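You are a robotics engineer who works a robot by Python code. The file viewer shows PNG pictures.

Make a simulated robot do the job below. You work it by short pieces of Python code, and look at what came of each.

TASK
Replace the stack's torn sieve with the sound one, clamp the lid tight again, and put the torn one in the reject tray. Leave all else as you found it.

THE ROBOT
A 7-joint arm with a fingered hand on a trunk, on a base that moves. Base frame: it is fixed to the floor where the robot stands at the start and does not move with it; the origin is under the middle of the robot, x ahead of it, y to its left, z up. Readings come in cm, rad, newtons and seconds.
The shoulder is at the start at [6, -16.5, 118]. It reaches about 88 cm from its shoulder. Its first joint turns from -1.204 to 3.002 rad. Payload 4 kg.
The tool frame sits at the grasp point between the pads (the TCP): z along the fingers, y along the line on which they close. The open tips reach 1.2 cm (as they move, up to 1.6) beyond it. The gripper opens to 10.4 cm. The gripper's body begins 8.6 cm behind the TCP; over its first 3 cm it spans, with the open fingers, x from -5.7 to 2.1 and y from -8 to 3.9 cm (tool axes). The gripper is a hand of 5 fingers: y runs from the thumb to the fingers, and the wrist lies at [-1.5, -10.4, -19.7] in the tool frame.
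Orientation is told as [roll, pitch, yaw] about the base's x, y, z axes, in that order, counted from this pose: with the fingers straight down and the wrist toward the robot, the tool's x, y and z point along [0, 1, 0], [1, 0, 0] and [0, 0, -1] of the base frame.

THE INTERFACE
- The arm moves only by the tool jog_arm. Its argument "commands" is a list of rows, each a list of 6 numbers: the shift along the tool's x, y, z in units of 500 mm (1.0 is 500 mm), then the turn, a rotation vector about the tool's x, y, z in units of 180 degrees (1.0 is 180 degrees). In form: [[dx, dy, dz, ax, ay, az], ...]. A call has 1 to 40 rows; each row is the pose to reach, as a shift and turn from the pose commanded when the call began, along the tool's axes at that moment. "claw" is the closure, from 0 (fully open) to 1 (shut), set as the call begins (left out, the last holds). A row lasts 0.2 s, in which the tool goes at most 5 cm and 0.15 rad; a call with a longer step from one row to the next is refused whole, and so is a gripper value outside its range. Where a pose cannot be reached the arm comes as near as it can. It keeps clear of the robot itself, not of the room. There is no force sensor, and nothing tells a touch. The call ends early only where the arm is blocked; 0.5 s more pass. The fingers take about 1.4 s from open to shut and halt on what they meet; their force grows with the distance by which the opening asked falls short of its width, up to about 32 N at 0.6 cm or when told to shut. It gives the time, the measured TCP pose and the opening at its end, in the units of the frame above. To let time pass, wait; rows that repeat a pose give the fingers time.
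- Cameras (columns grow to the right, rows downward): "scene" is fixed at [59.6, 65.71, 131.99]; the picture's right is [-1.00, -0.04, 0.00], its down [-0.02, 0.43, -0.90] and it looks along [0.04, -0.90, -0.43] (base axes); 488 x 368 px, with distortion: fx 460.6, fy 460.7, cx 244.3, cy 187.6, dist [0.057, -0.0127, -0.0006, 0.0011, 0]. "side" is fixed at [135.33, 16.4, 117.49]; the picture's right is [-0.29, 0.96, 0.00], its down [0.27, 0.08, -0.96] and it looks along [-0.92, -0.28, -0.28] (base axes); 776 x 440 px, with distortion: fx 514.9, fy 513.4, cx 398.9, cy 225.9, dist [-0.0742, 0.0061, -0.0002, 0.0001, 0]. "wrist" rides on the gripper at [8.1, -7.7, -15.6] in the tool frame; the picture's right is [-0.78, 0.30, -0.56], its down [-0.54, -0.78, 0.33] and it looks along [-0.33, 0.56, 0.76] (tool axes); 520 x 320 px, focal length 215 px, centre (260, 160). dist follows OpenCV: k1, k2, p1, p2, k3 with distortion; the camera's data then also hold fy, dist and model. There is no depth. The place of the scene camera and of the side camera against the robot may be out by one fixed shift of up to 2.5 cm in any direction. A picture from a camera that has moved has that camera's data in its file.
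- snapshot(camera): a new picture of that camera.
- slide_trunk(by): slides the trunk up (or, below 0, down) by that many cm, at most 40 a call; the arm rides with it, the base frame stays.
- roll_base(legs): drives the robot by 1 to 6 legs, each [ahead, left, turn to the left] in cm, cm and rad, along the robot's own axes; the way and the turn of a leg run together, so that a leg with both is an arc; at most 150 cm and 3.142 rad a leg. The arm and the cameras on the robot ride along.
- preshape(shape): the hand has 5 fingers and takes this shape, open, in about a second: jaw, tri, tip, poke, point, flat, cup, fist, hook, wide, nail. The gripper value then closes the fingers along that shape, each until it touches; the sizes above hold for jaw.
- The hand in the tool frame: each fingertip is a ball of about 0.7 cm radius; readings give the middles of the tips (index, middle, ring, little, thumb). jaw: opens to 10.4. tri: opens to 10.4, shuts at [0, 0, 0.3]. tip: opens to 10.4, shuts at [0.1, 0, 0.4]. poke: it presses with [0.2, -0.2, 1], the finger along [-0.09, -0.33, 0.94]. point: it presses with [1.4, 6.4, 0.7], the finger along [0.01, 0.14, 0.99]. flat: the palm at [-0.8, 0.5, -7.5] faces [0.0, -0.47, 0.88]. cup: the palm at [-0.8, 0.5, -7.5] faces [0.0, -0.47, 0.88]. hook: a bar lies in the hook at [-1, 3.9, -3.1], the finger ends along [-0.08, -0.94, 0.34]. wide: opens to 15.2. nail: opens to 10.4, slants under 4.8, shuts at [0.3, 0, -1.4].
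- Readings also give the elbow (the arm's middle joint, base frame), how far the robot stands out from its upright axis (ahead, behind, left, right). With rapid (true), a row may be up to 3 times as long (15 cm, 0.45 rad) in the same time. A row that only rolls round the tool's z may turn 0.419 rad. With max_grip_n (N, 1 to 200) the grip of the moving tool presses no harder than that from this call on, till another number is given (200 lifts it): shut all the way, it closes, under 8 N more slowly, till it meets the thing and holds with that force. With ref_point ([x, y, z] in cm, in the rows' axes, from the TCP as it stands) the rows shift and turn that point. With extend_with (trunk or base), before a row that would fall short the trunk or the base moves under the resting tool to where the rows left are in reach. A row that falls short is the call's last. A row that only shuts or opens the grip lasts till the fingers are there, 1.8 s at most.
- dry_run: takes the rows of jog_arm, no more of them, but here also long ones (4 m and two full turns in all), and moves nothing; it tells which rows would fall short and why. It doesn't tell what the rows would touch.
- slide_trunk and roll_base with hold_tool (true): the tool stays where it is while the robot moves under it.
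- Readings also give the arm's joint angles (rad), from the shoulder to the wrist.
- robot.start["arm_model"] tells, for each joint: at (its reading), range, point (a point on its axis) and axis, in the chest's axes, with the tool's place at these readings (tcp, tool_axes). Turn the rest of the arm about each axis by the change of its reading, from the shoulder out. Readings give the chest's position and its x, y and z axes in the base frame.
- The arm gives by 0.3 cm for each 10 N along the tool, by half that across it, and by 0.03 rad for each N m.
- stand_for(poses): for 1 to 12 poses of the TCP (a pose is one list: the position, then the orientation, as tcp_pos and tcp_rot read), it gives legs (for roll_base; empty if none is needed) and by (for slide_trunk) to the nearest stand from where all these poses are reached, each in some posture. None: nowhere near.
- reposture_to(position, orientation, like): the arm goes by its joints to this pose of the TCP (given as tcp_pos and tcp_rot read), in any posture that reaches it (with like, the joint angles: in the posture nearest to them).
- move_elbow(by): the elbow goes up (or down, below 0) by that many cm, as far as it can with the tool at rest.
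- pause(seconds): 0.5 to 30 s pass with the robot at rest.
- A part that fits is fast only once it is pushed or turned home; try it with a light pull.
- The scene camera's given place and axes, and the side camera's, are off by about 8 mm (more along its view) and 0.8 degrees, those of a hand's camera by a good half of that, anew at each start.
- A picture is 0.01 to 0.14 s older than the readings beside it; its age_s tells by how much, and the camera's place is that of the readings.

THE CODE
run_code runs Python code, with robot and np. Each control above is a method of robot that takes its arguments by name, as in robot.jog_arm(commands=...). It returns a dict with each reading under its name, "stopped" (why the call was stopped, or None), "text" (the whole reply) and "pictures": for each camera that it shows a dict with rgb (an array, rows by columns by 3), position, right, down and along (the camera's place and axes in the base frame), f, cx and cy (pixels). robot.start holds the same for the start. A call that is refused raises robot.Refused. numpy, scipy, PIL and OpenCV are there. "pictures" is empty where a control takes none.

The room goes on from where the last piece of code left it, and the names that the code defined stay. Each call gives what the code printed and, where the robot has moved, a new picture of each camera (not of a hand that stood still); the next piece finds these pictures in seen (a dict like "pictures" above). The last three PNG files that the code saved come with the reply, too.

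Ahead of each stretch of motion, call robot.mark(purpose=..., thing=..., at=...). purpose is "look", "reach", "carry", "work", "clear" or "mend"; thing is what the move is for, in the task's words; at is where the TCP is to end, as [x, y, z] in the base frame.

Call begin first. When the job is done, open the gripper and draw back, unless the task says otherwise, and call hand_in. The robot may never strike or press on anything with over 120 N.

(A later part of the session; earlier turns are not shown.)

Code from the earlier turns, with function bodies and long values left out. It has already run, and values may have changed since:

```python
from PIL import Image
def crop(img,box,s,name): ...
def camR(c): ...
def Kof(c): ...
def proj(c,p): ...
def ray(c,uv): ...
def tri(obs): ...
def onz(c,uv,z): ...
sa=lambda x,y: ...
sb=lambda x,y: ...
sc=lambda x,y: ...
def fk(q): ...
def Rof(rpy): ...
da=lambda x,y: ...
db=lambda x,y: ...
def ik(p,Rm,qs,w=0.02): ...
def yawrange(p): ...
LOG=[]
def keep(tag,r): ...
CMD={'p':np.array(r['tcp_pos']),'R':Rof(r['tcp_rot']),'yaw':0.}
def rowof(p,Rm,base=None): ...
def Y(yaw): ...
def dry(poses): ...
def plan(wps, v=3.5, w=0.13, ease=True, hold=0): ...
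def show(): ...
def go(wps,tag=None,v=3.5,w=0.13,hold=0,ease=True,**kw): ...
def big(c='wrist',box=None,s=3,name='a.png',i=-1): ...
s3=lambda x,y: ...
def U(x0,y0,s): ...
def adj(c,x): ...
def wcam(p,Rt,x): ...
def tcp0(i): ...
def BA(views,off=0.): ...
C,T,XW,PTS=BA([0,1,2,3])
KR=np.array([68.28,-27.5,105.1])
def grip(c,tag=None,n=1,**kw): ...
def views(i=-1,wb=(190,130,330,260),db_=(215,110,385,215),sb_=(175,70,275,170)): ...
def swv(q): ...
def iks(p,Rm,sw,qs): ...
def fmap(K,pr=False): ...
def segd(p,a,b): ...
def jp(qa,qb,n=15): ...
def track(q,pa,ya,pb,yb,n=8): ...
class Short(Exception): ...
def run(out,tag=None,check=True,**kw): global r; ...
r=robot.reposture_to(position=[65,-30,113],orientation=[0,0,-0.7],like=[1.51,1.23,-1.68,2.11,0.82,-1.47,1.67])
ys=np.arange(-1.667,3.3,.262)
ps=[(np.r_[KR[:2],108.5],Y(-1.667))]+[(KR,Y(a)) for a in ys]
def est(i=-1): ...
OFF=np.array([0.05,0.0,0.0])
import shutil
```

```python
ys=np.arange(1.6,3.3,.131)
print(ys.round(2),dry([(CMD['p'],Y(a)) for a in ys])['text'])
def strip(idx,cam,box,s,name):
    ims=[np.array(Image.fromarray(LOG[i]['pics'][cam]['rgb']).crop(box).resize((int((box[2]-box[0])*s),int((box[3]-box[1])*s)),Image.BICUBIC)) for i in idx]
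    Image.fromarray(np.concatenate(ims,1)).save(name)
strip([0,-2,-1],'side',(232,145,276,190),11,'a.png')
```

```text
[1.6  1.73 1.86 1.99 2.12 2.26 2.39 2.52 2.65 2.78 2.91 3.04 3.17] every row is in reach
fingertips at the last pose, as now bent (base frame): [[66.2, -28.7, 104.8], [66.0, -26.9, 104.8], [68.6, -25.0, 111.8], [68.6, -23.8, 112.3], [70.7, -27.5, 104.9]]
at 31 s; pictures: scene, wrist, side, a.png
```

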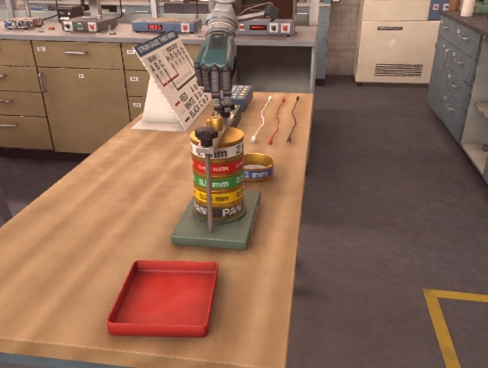

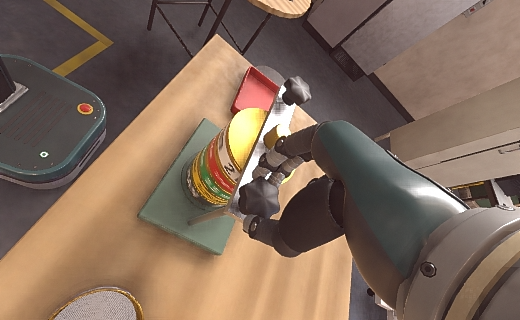

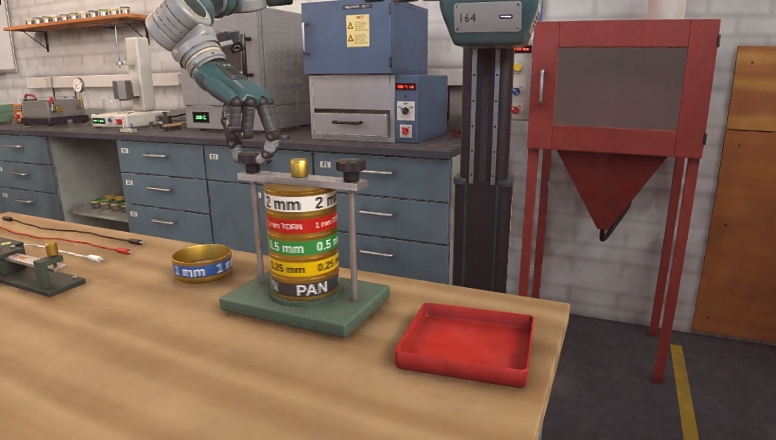

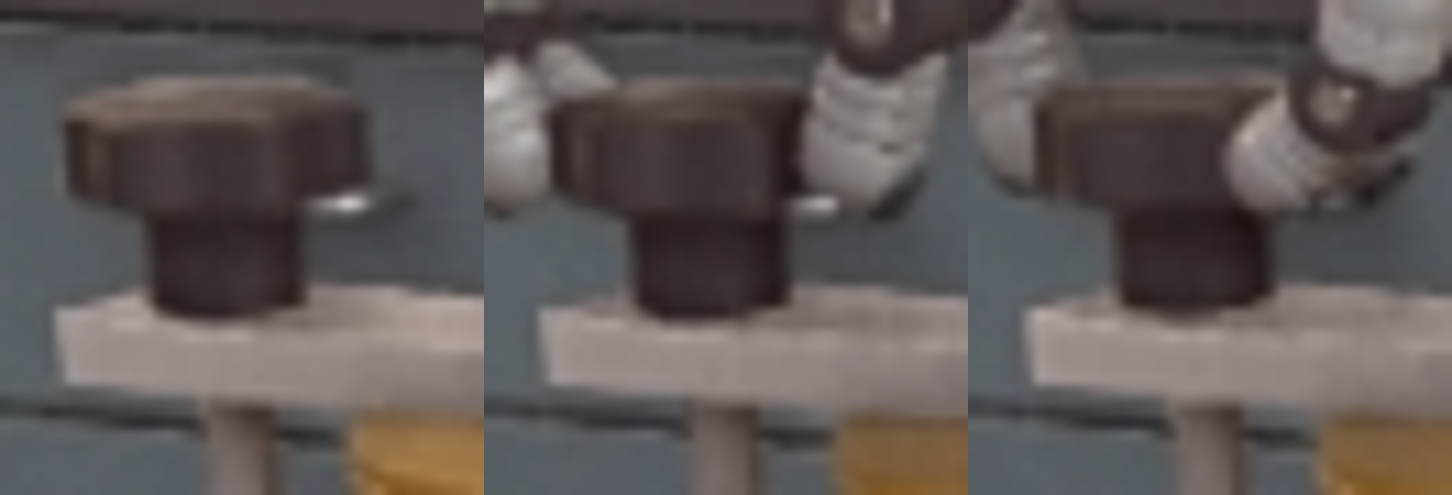

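```python
go([(KR-OFF+[0,0,.4],3.05)],tag='turnR1b',w=0.145)
strip([0,-2,-1],'side',(232,145,276,190),11,'a.png');big('wrist',(190,130,330,260),7,'b.png')
```

```text
t 34.1 tcp [68.33, -27.44, 105.25] [-0.005, -0.008, 3.047] err [ 0.1   0.06 -0.25] [ 0.006  0.008 -0.003] grip 2.38 stopped None
   tips [[0.97, 2.1, 0.41], [-0.95, 2.02, 0.47], [-2.51, -0.44, -6.62], [-3.73, -0.49, -7.1], [0.12, -2.38, 0.33]] q [1.464, 0.66, -1.801, 1.028, 1.937, -1.859, -2.683] chest [15.83, -0.41, 137.75]
at 34 s; pictures: scene, wrist, side, a.png, b.png
```

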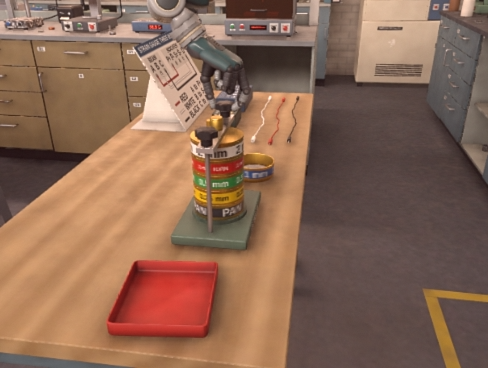

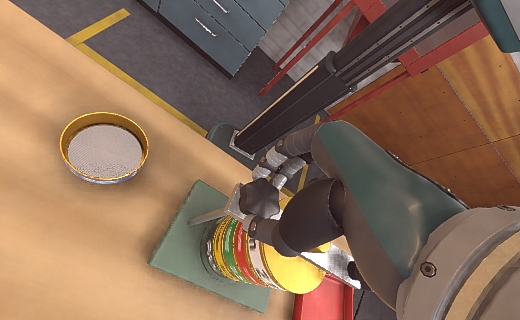

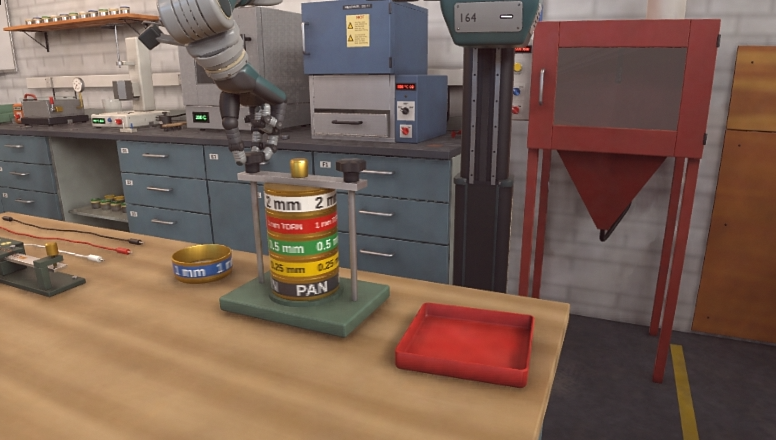

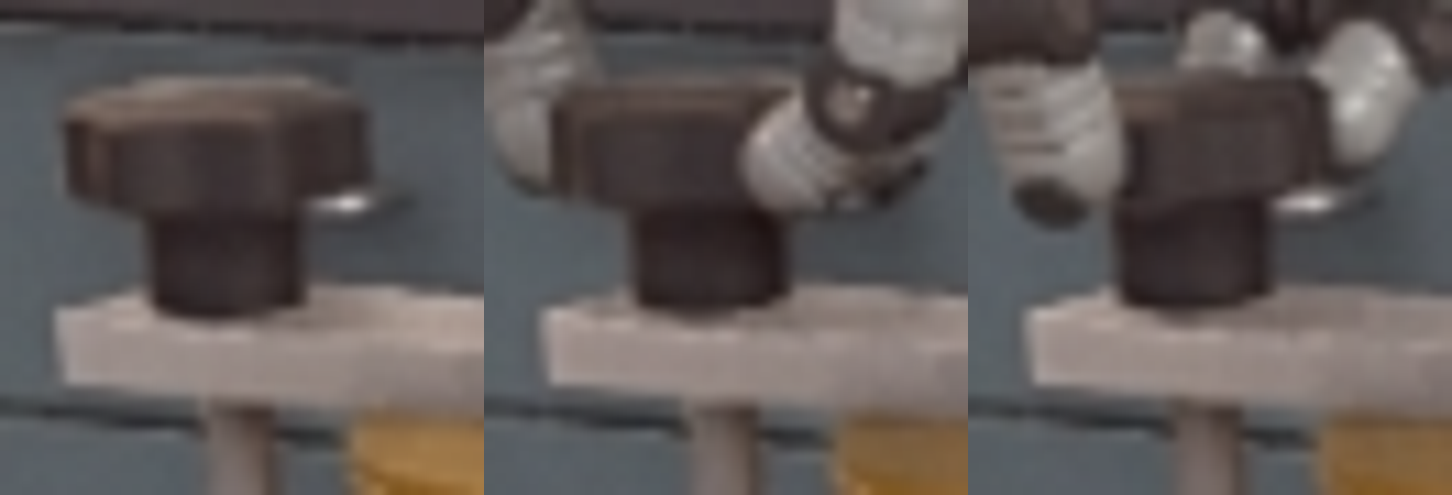

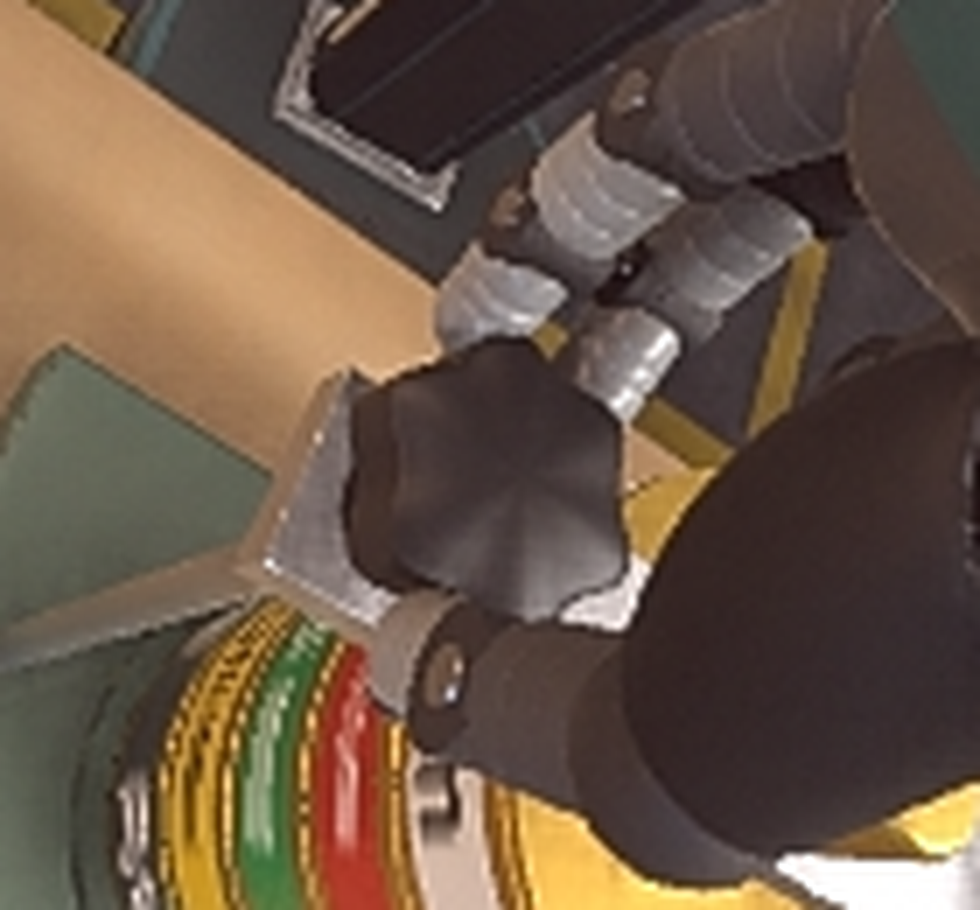

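```python
def regrip(p,y1,claw=0.42):
    y0=CMD['yaw'];a=[np.r_[p,y0]]*2
    n=int(np.ceil(abs(y1-y0)/0.33))+2
    sp=np.ones(n);sp[0]=sp[-1]=.3;sp[1]=sp[-2]=.7;u=np.cumsum(sp)/sp.sum()
    run(a+[np.r_[p,y0+(y1-y0)*x] for x in u],claw=claw)
    grip(1.0)
def turn(p,y1,tag=None,w=0.145):
    go([(p,y1)],tag=tag,w=w)
regrip(KR-OFF+[0,0,.15],3.05-4.189)
turn(KR-OFF+[0,0,.55],3.05,'turnR2')
strip([0,-2,-1],'side',(232,145,276,190),11,'a.png');big('wrist',(190,130,330,260),7,'b.png')
```

```text
Traceback (most recent call last):
  File "code23", line 10, in <module>
    regrip(KR-OFF+[0,0,.15],3.05-4.189)
    ~~~~~~^^^^^^^^^^^^^^^^^^^^^^^^^^^^^
  File "code23", line 6, in regrip
    run(a+[np.r_[p,y0+(y1-y0)*x] for x in u],claw=claw)
    ~~~^^^^^^^^^^^^^^^^^^^^^^^^^^^^^^^^^^^^^^^^^^^^^^^^
  File "code17", line 8, in run
    if 'every row is in reach' not in d['text']: raise Short('dry: '+d['text'])
                                                 ^^^^^^^^^^^^^^^^^^^^^^^^^^^^^^
Short: dry: would fall short: row 13, 14, 15, 16, 17 (row 13: joint 6, 7 at its end (1 is at the shoulder); short by 0.2 cm and 2.566 rad; another posture of the arm reaches the last pose; with extend_with the robot looks for a place from which the rows are in reach)
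fingertips at the last pose, as now bent (base frame): [[70.0, -29.0, 104.8], [68.2, -29.8, 104.8], [65.8, -28.2, 111.8], [64.7, -28.6, 112.3], [67.3, -25.3, 104.9]]
at 34 s; pictures: scene, wrist, side
```

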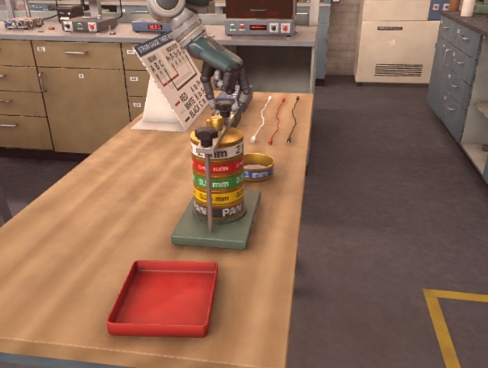

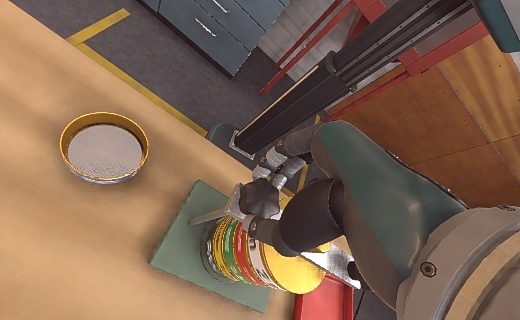

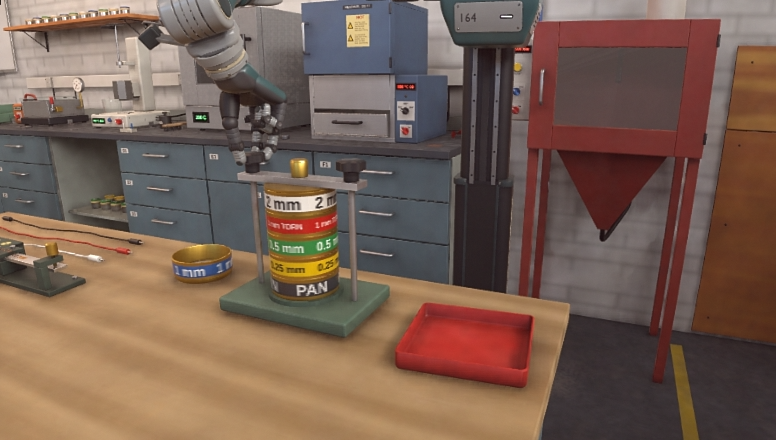

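```python
def rowy(o): return list(CMD['R'].T@(np.array(o[:3])-CMD['p'])/50)+[0.,0.,-(o[3]-CMD['yaw'])/np.pi]
def run(out,tag=None,check=True,**kw):
    global r
    rows=[[float(x) for x in rowy(o)] for o in out]
    if check:
        d=robot.dry_run(commands=rows)
        if 'every row is in reach' not in d['text']: raise Short('dry: '+d['text'])
    r=robot.jog_arm(commands=rows,**kw)
    CMD.update(p=np.array(out[-1][:3],float),R=Y(out[-1][3]),yaw=out[-1][3])
    show()
    if tag: keep(tag,r)
    if r['stopped'] or 'out of reach' in r['text']: raise Short('fell short')
    return r
regrip(KR-OFF+[0,0,.15],3.05-4.189)
turn(KR-OFF+[0,0,.55],3.05,'turnR2')
strip([0,-2,-1],'side',(232,145,276,190),11,'a.png');big('wrist',(190,130,330,260),7,'b.png')
```

```text
t 38.1 tcp [68.3, -27.46, 105.26] [0.005, 0.004, -1.142] err [0.07 0.04 0.01] [ 0.006 -0.003 -0.003] grip 6.21 stopped None
   tips [[0.88, 3.74, 0.43], [-0.85, 3.82, 0.38], [-2.5, -0.74, -5.52], [-3.77, -0.81, -6.14], [0.01, -3.83, 0.33]] q [1.267, 0.93, -1.576, 1.852, 0.764, -1.712, 2.1] chest [15.77, -0.5, 138.21]
t 40.2 tcp [68.3, -27.47, 105.21] [-0.001, 0.001, -1.138] err [ 0.07  0.03 -0.04] [0.    0.001 0.001] grip 2.46 stopped None
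   tips [[1.02, 2.19, 0.4], [-0.99, 2.15, 0.44], [-2.55, -0.71, -6.11], [-3.6, -0.71, -6.72], [0.03, -2.38, 0.37]] q [1.269, 0.929, -1.578, 1.85, 0.764, -1.712, 2.096] chest [15.77, -0.54, 138.21]
t 46.7 tcp [68.21, -27.56, 105.42] [-0.001, -0.005, 3.048] err [-0.02 -0.06 -0.23] [ 0.001  0.005 -0.002] grip 2.3 stopped None
   tips [[0.89, 2.04, 0.36], [-0.99, 2.11, 0.41], [-2.53, -0.45, -6.49], [-3.71, -0.62, -7.15], [-0.35, -2.57, 0.26]] q [1.429, 0.67, -1.717, 1.038, 1.885, -1.894, -2.663] chest [15.87, -0.29, 137.73]
at 47 s; pictures: scene, wrist, side, a.png, b.png
```

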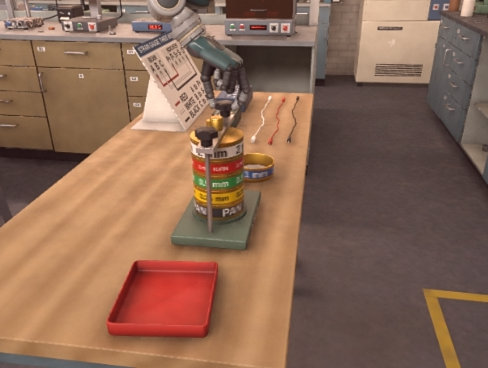

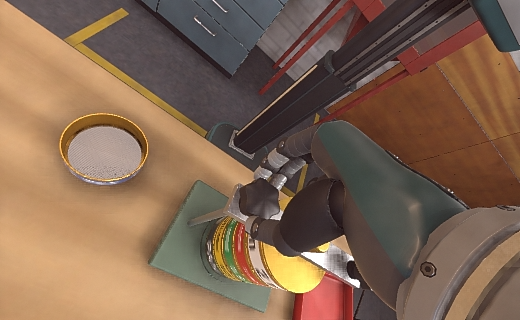

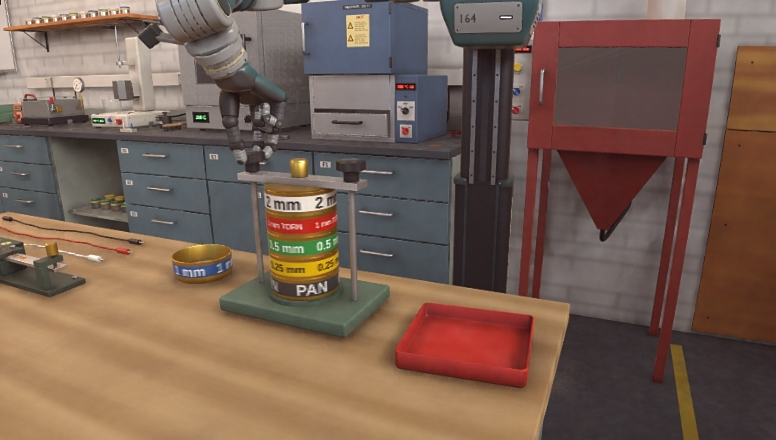

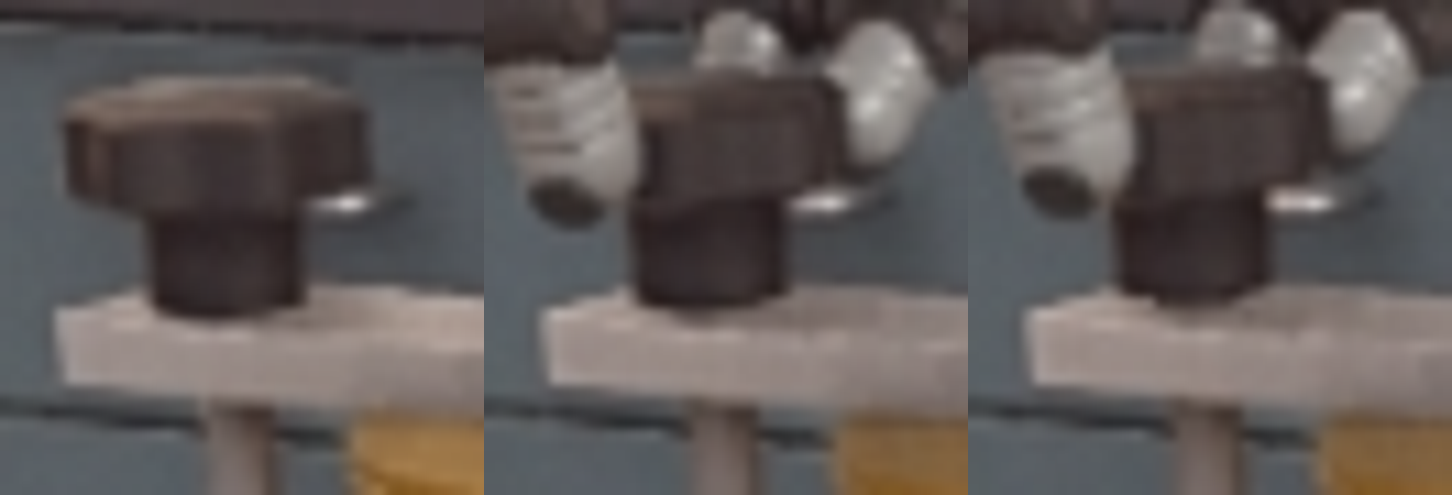

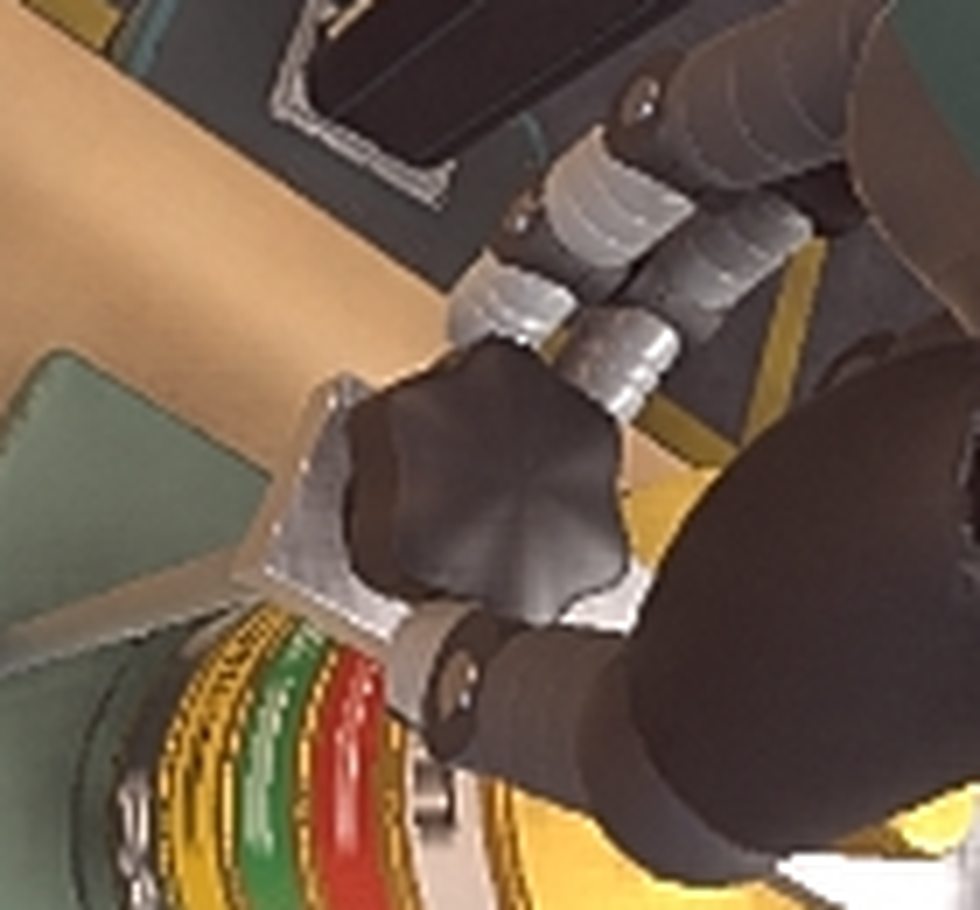

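```python
go([(KR-OFF+[0,0,.95],3.05)],tag='pullR2',v=.25,ease=False)
strip([-3,-2,-1],'side',(232,145,276,190),11,'a.png');big('wrist',(190,130,330,260),7,'b.png')
```

```text
t 47.3 tcp [68.22, -27.58, 105.47] [-0.001, -0.006, 3.046] err [-0.01 -0.08 -0.58] [ 0.002  0.006 -0.004] grip 2.27 stopped None
   tips [[0.89, 2.04, 0.36], [-0.77, 2.16, 0.36], [-2.53, -0.45, -6.49], [-3.71, -0.62, -7.15], [-0.35, -2.32, 0.35]] q [1.431, 0.67, -1.716, 1.038, 1.887, -1.899, -2.66] chest [16.07, -0.55, 137.76]
at 47 s; pictures: scene, wrist, side, a.png, b.png
```

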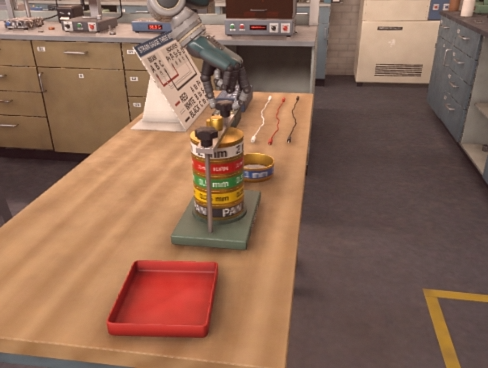

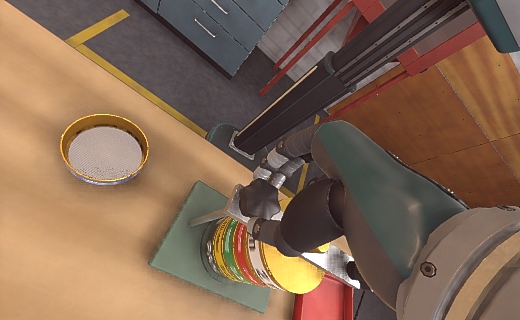

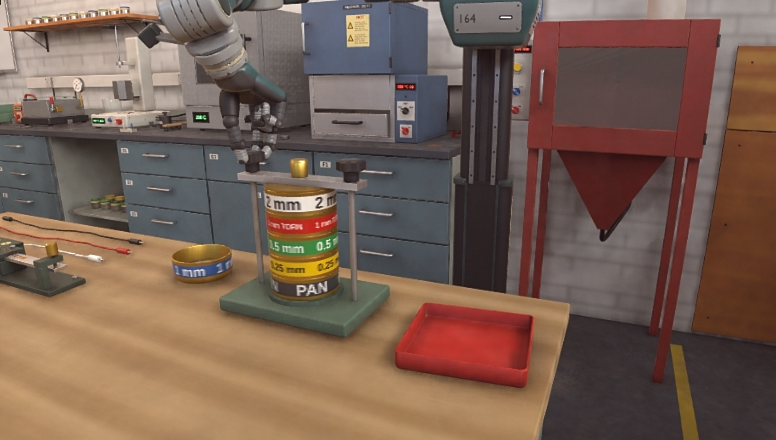

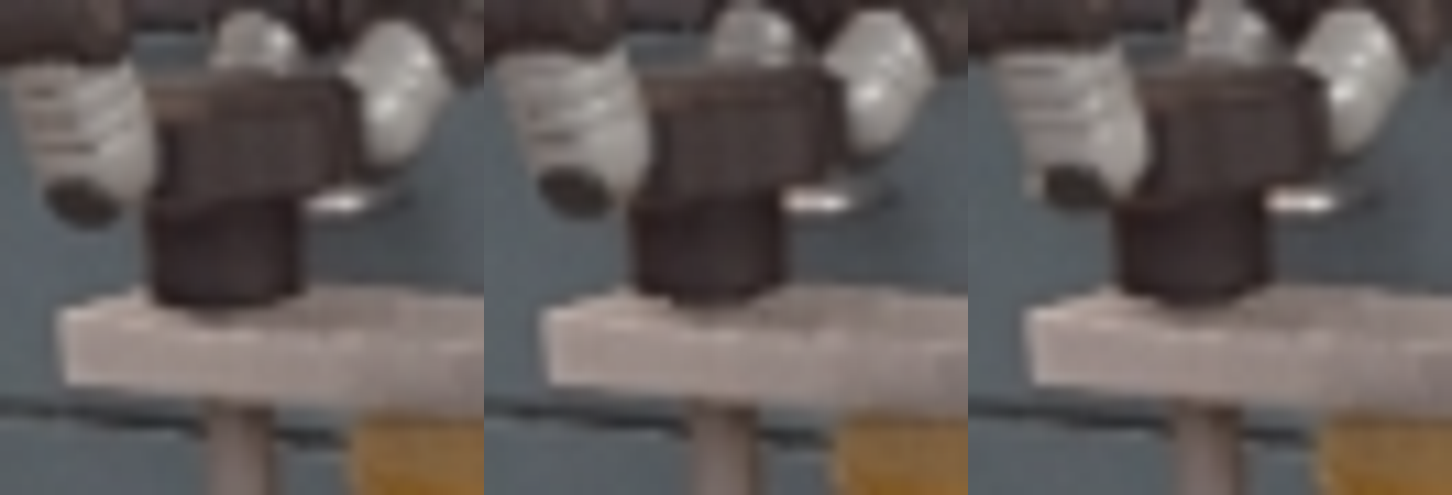

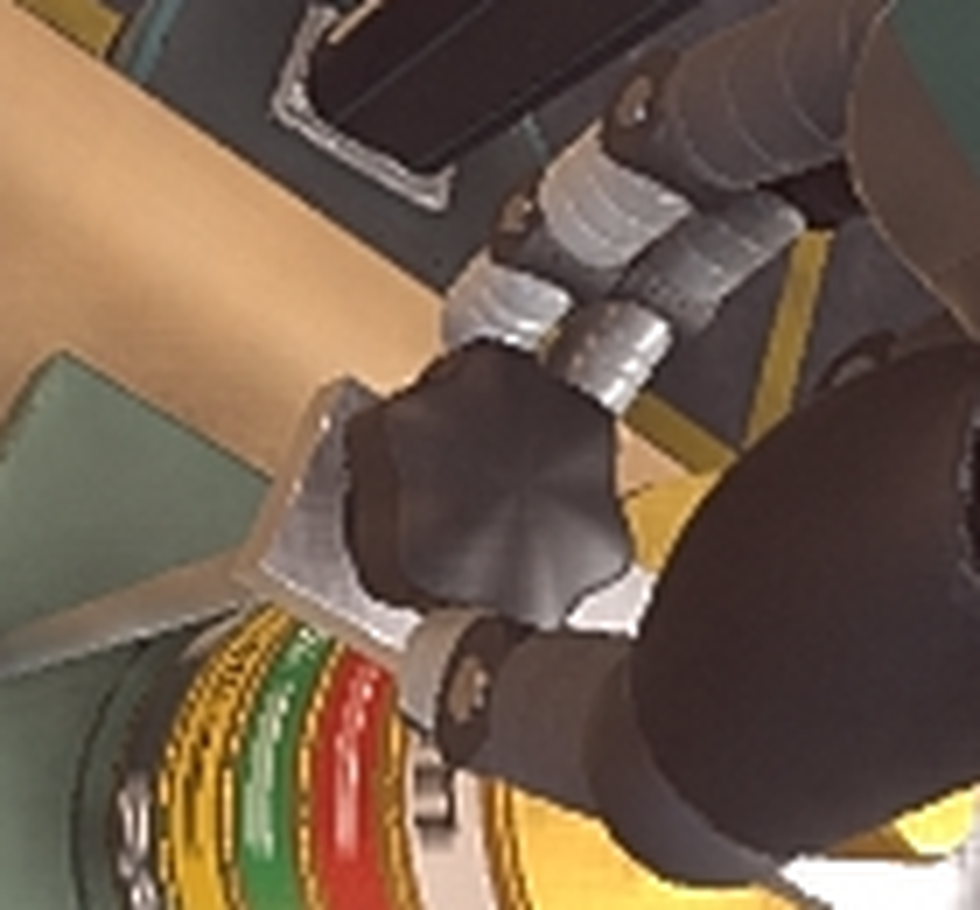

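```python
regrip(KR-OFF+[0,0,.25],3.05-4.189)
turn(KR-OFF+[0,0,.8],3.05,'turnR3')
strip([0,-2,-1],'side',(232,145,276,190),11,'a.png');big('wrist',(190,130,330,260),7,'b.png')
```

```text
t 51.3 tcp [68.38, -27.52, 105.44] [0.006, 0.003, -1.143] err [ 0.15 -0.02  0.09] [ 0.005 -0.004 -0.004] grip 5.95 stopped None
   tips [[0.88, 3.63, 0.31], [-0.94, 3.79, 0.4], [-2.45, -0.72, -5.47], [-3.67, -0.8, -6.17], [-0.01, -3.78, 0.27]] q [1.276, 0.929, -1.587, 1.85, 0.766, -1.709, 2.107] chest [15.65, -0.43, 138.27]
t 53.8 tcp [68.39, -27.52, 105.42] [0.005, 0.001, -1.137] err [ 0.16 -0.02  0.07] [ 0.003 -0.004  0.002] grip 2.68 stopped None
   tips [[0.9, 2.17, 0.4], [-0.99, 2.25, 0.4], [-2.49, -0.65, -6.38], [-3.71, -0.59, -6.89], [-0.06, -2.4, 0.31]] q [1.276, 0.932, -1.587, 1.852, 0.768, -1.705, 2.103] chest [15.73, -0.43, 138.21]
t 60.4 tcp [68.31, -27.47, 105.52] [-0.001, -0.002, 3.052] err [ 0.08  0.03 -0.38] [0.001 0.002 0.002] grip 2.55 stopped None
   tips [[0.75, 2.21, 0.43], [-0.83, 2.18, 0.41], [-2.54, -0.46, -6.49], [-3.7, -0.54, -7.09], [0.1, -2.43, 0.24]] q [1.426, 0.672, -1.712, 1.044, 1.876, -1.892, -2.663] chest [16.02, -0.35, 137.92]
at 60 s; pictures: scene, wrist, side, a.png, b.png
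```

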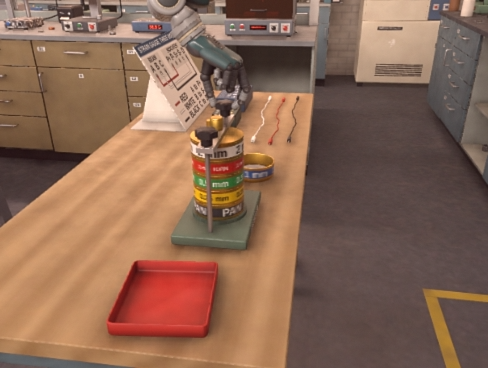

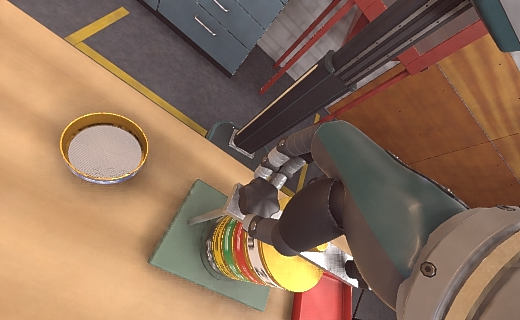

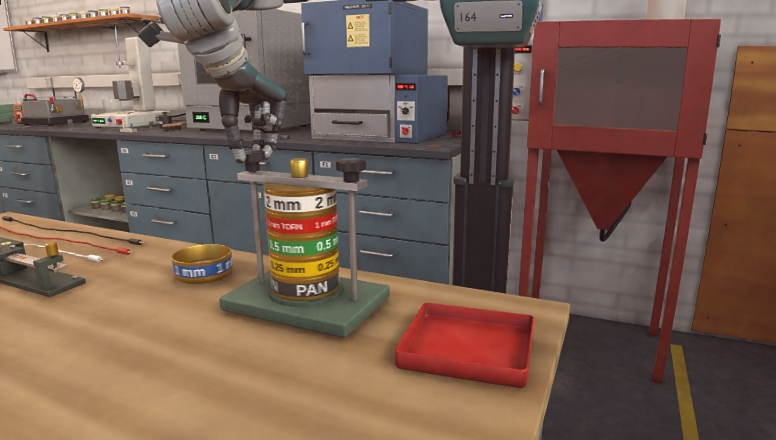

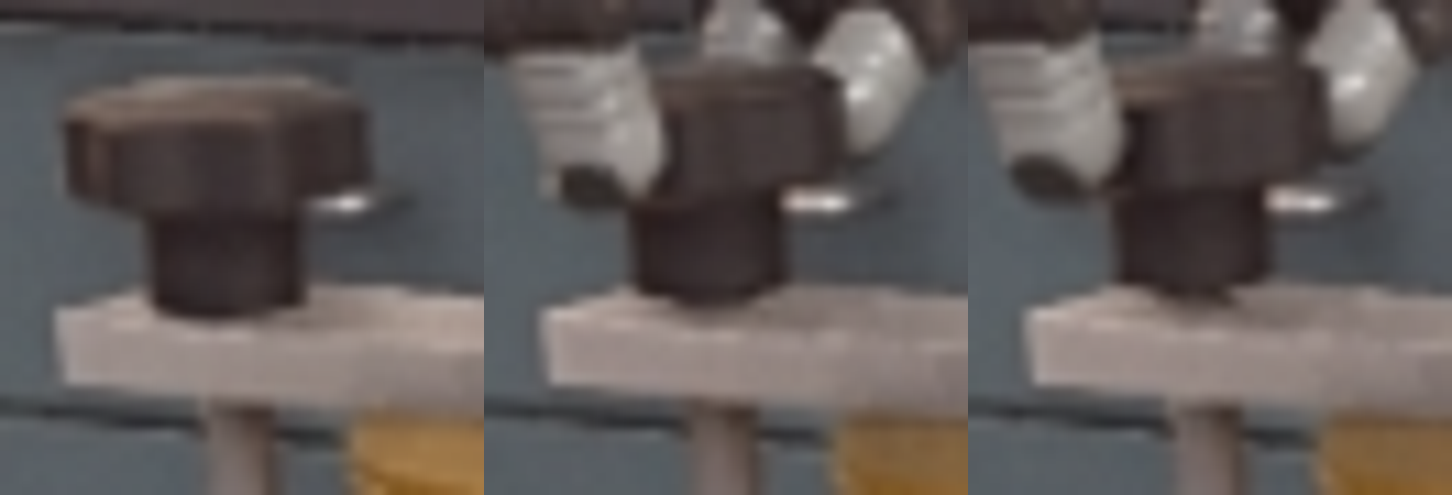

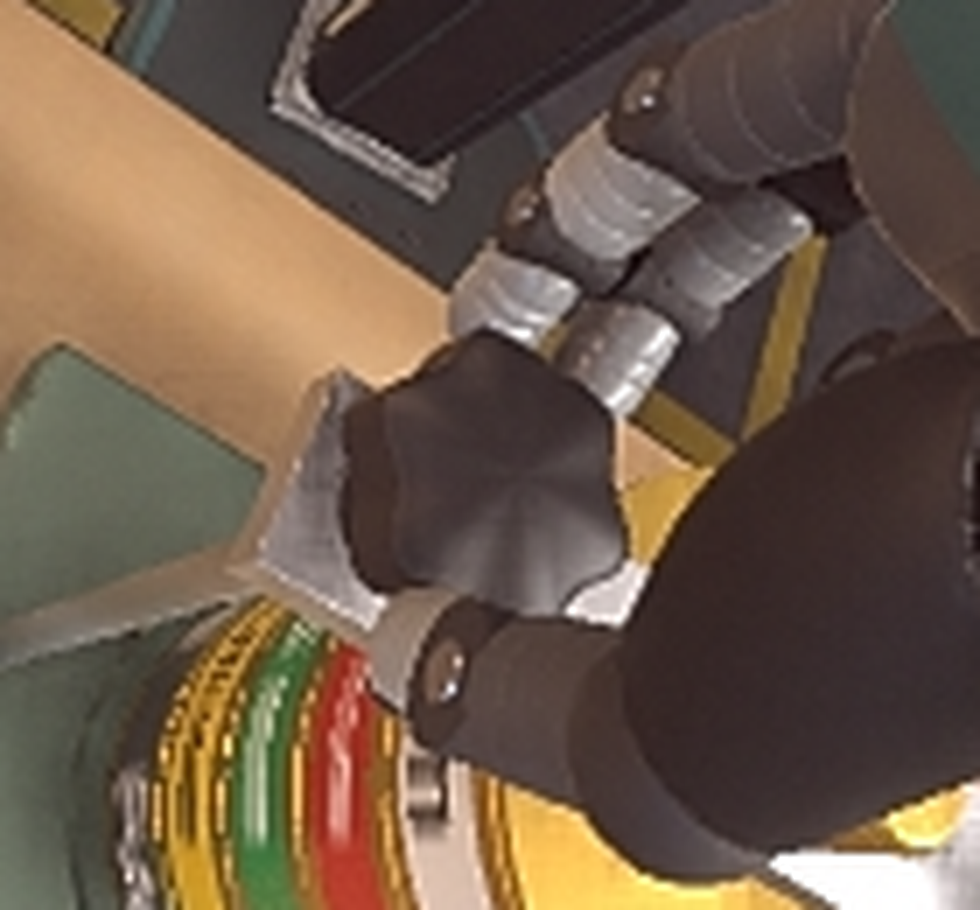

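```python
regrip(KR-OFF+[0,0,.38],3.05-4.189)
turn(KR-OFF+[0,0,.95],3.05,'turnR4')
strip([0,-2,-1],'side',(232,145,276,190),11,'a.png');big('wrist',(190,130,330,260),7,'b.png')
```

```text
t 64.6 tcp [68.13, -27.52, 105.36] [0.001, -0.003, -1.14] err [-0.1  -0.02 -0.12] [-0.002 -0.002 -0.001] grip 5.93 stopped None
   tips [[0.93, 3.68, 0.43], [-0.82, 3.72, 0.36], [-2.45, -0.68, -5.56], [-3.66, -0.74, -6.26], [-0.03, -3.75, 0.25]] q [1.295, 0.93, -1.604, 1.855, 0.777, -1.709, 2.107] chest [15.72, -0.31, 138.05]
t 66.5 tcp [68.12, -27.54, 105.38] [-0.001, -0.001, -1.138] err [-0.11 -0.04 -0.1 ] [-0.001  0.     0.001] grip 2.82 stopped None
   tips [[0.88, 2.35, 0.44], [-0.92, 2.06, 0.28], [-2.5, -0.63, -6.02], [-3.61, -0.83, -6.64], [-0.05, -2.45, 0.34]] q [1.295, 0.932, -1.604, 1.857, 0.777, -1.709, 2.105] chest [15.71, -0.33, 138.05]
t 73.0 tcp [68.3, -27.31, 105.8] [-0.013, -0.005, 3.054] err [ 0.07  0.19 -0.25] [0.013 0.004 0.004] grip 2.43 stopped None
   tips [[0.84, 2.24, 0.38], [-1.02, 1.97, 0.38], [-2.54, -0.5, -6.51], [-3.64, -0.5, -7.13], [-0.05, -2.36, 0.27]] q [1.435, 0.674, -1.728, 1.044, 1.894, -1.885, -2.674] chest [15.93, -0.26, 138.08]
at 73 s; pictures: scene, wrist, side, a.png, b.png
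```

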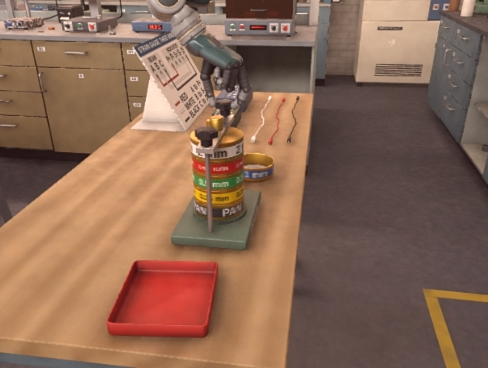

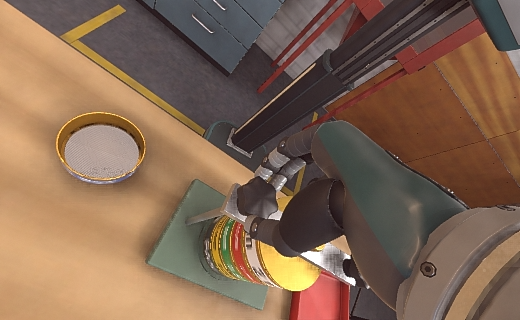

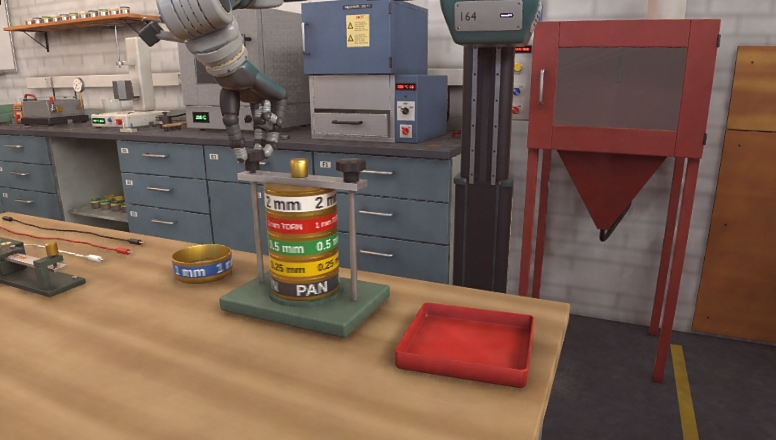

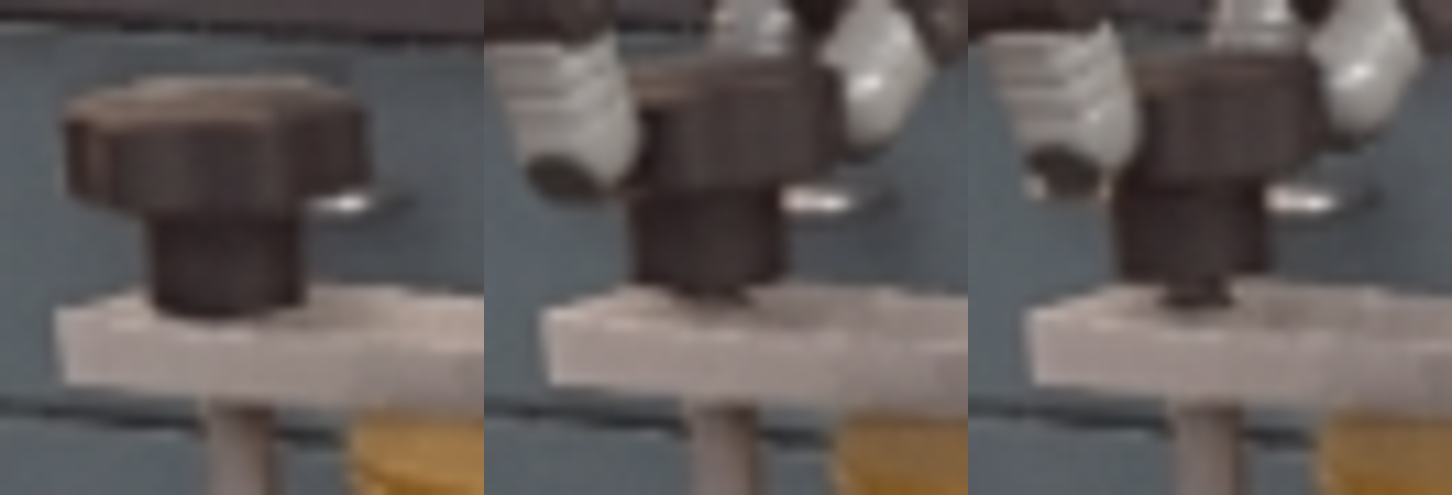

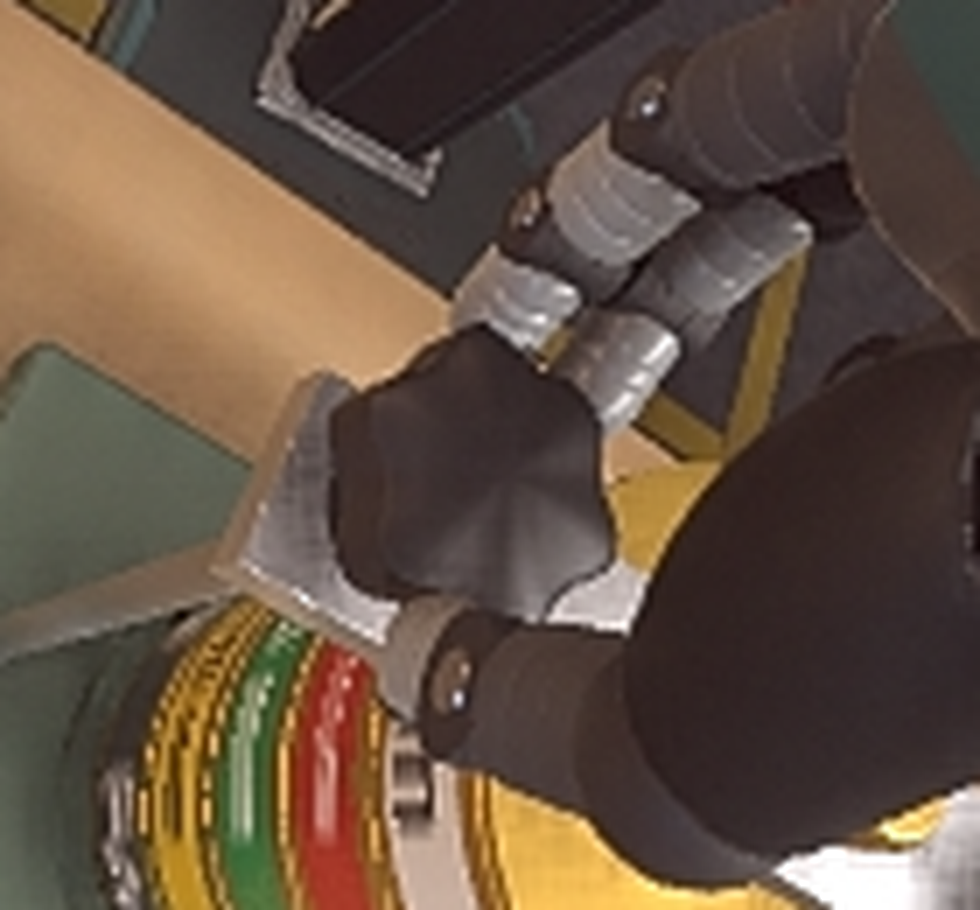

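```python
regrip(KR-OFF+[0,0,.52],3.05-4.189)
turn(KR-OFF+[0,0,1.1],3.05,'turnR5')
strip([0,-2,-1],'side',(232,145,276,190),11,'a.png');big('wrist',(190,130,330,260),7,'b.png')
```

```text
t 77.0 tcp [68.25, -27.53, 105.62] [0.002, -0.001, -1.142] err [ 0.02 -0.03  0.  ] [-0.    -0.002 -0.003] grip 5.99 stopped None
   tips [[0.85, 3.78, 0.4], [-0.96, 3.65, 0.34], [-2.46, -0.74, -5.49], [-3.6, -0.85, -6.22], [-0.02, -3.82, 0.34]] q [1.285, 0.934, -1.588, 1.857, 0.771, -1.717, 2.101] chest [15.61, -0.43, 138.1]
t 78.9 tcp [68.21, -27.47, 105.59] [-0.001, 0.002, -1.137] err [-0.02  0.03 -0.03] [0.001 0.002 0.002] grip 2.81 stopped None
   tips [[0.89, 2.31, 0.36], [-0.97, 2.08, 0.38], [-2.56, -0.72, -6.06], [-3.56, -0.76, -6.75], [0.01, -2.4, 0.24]] q [1.285, 0.932, -1.587, 1.855, 0.775, -1.716, 2.098] chest [15.6, -0.41, 138.1]
t 85.5 tcp [68.35, -27.35, 105.88] [-0.01, -0.001, 3.049] err [ 0.12  0.15 -0.32] [ 0.01   0.    -0.001] grip 2.55 stopped None
   tips [[0.78, 2.3, 0.39], [-0.96, 2.09, 0.39], [-2.51, -0.42, -6.62], [-3.67, -0.66, -7.06], [0.08, -2.44, 0.31]] q [1.426, 0.677, -1.698, 1.047, 1.876, -1.897, -2.665] chest [15.91, -0.3, 138.02]
at 85 s; pictures: scene, wrist, side, a.png, b.png
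```

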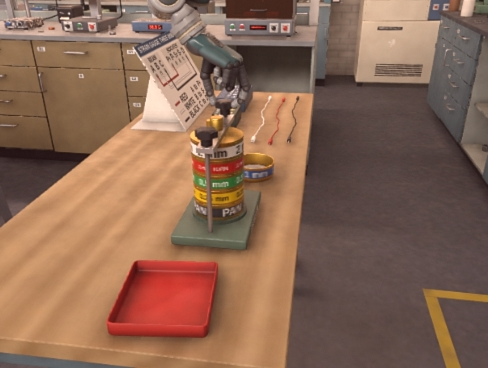

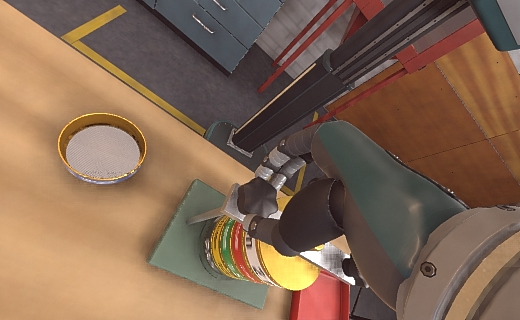

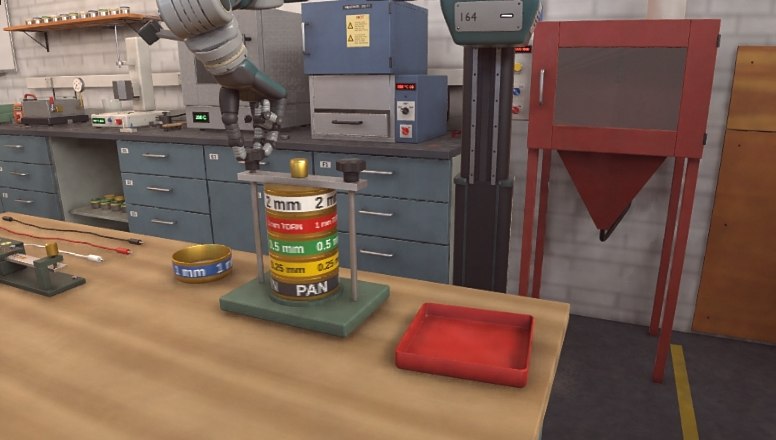

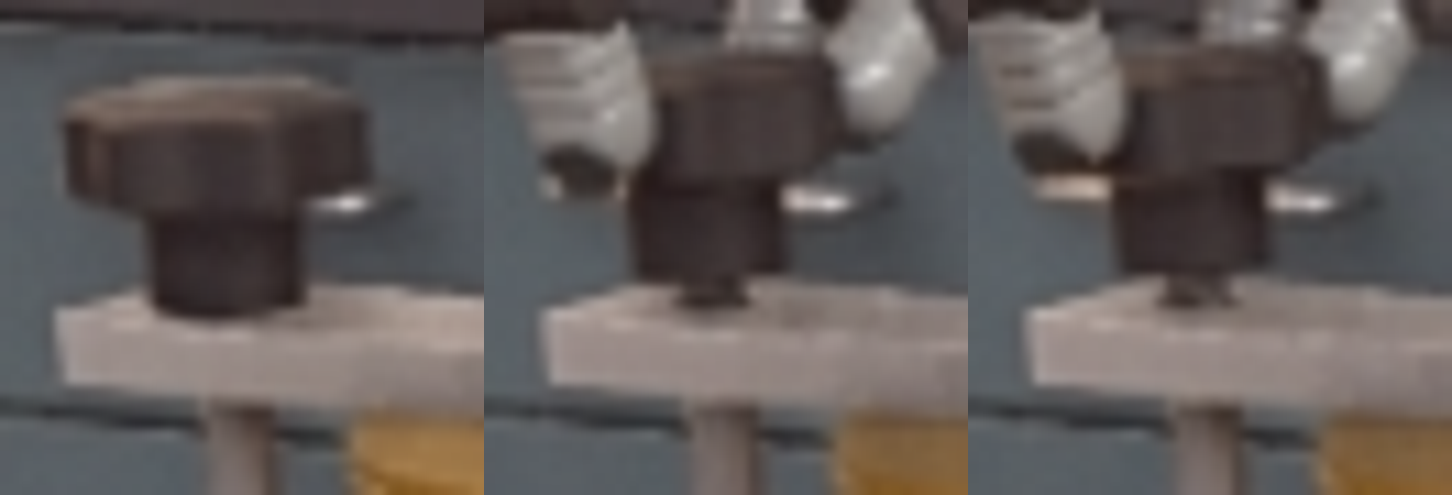

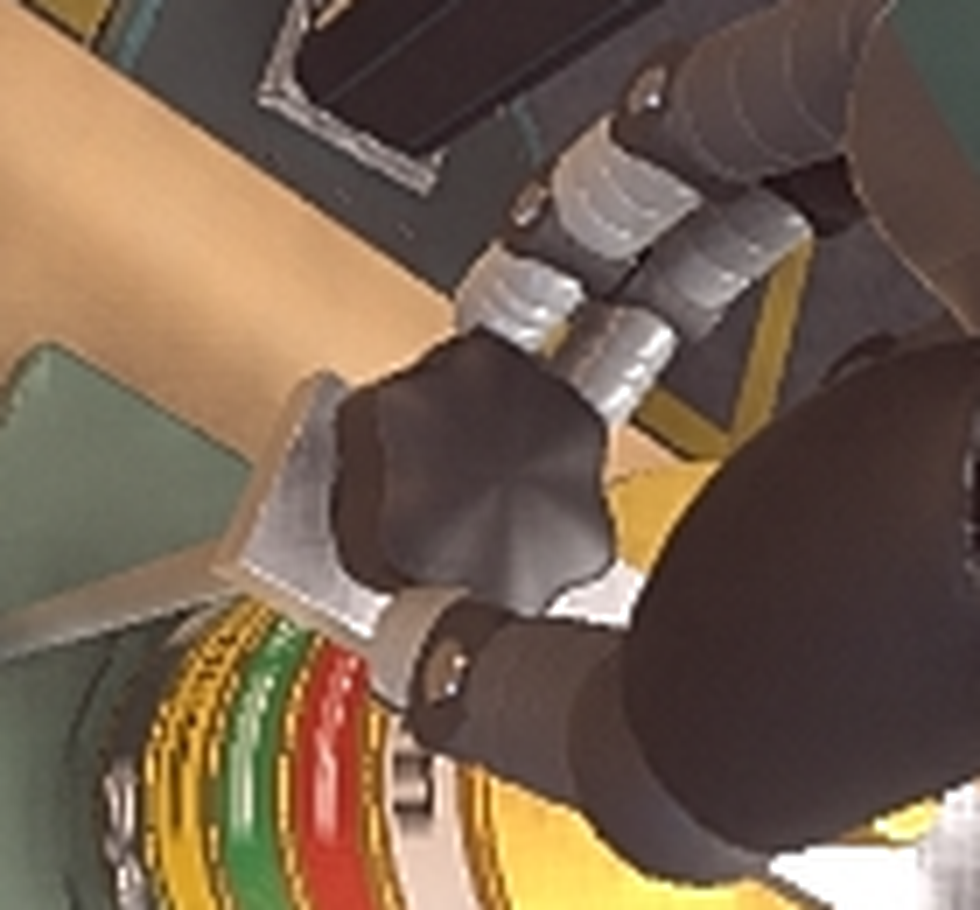

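```python
print([(i,L['tag']) for i,L in enumerate(LOG)])
def tile(items,name,h=450):
    ims=[]
    for i,cam,box in items:
        im=Image.fromarray(LOG[i]['pics'][cam]['rgb']).crop(box);ims.append(np.array(im.resize((int(im.width*h/im.height),h),Image.LANCZOS)))
    Image.fromarray(np.concatenate(ims,1)).save(name)
tile([(1,'wrist',(75,10,135,70)),(1,'wrist',(145,70,205,130)),(5,'wrist',(130,135,190,195))],'a.png')
tile([(9,'wrist',(255,70,325,140)),(9,'wrist',(215,165,285,235)),(6,'wrist',(160,155,230,225))],'b.png')
tile([(-1,'side',(232,140,285,195)),(-1,'side',(325,145,378,200)),(-1,'scene',(185,90,255,170))],'c.png')
```

```text
[(0, 'start'), (1, 'stand'), (2, 'in1'), (3, 'overR'), (4, 'gripR'), (5, 'mend'), (6, 'repost'), (7, 'atR'), (8, 'gripR'), (9, 'turnR1'), (10, 'turnR1b'), (11, 'turnR2'), (12, 'pullR2'), (13, 'turnR3'), (14, 'turnR4'), (15, 'turnR5')]
at 85 s; pictures: a.png, b.png, c.png
```

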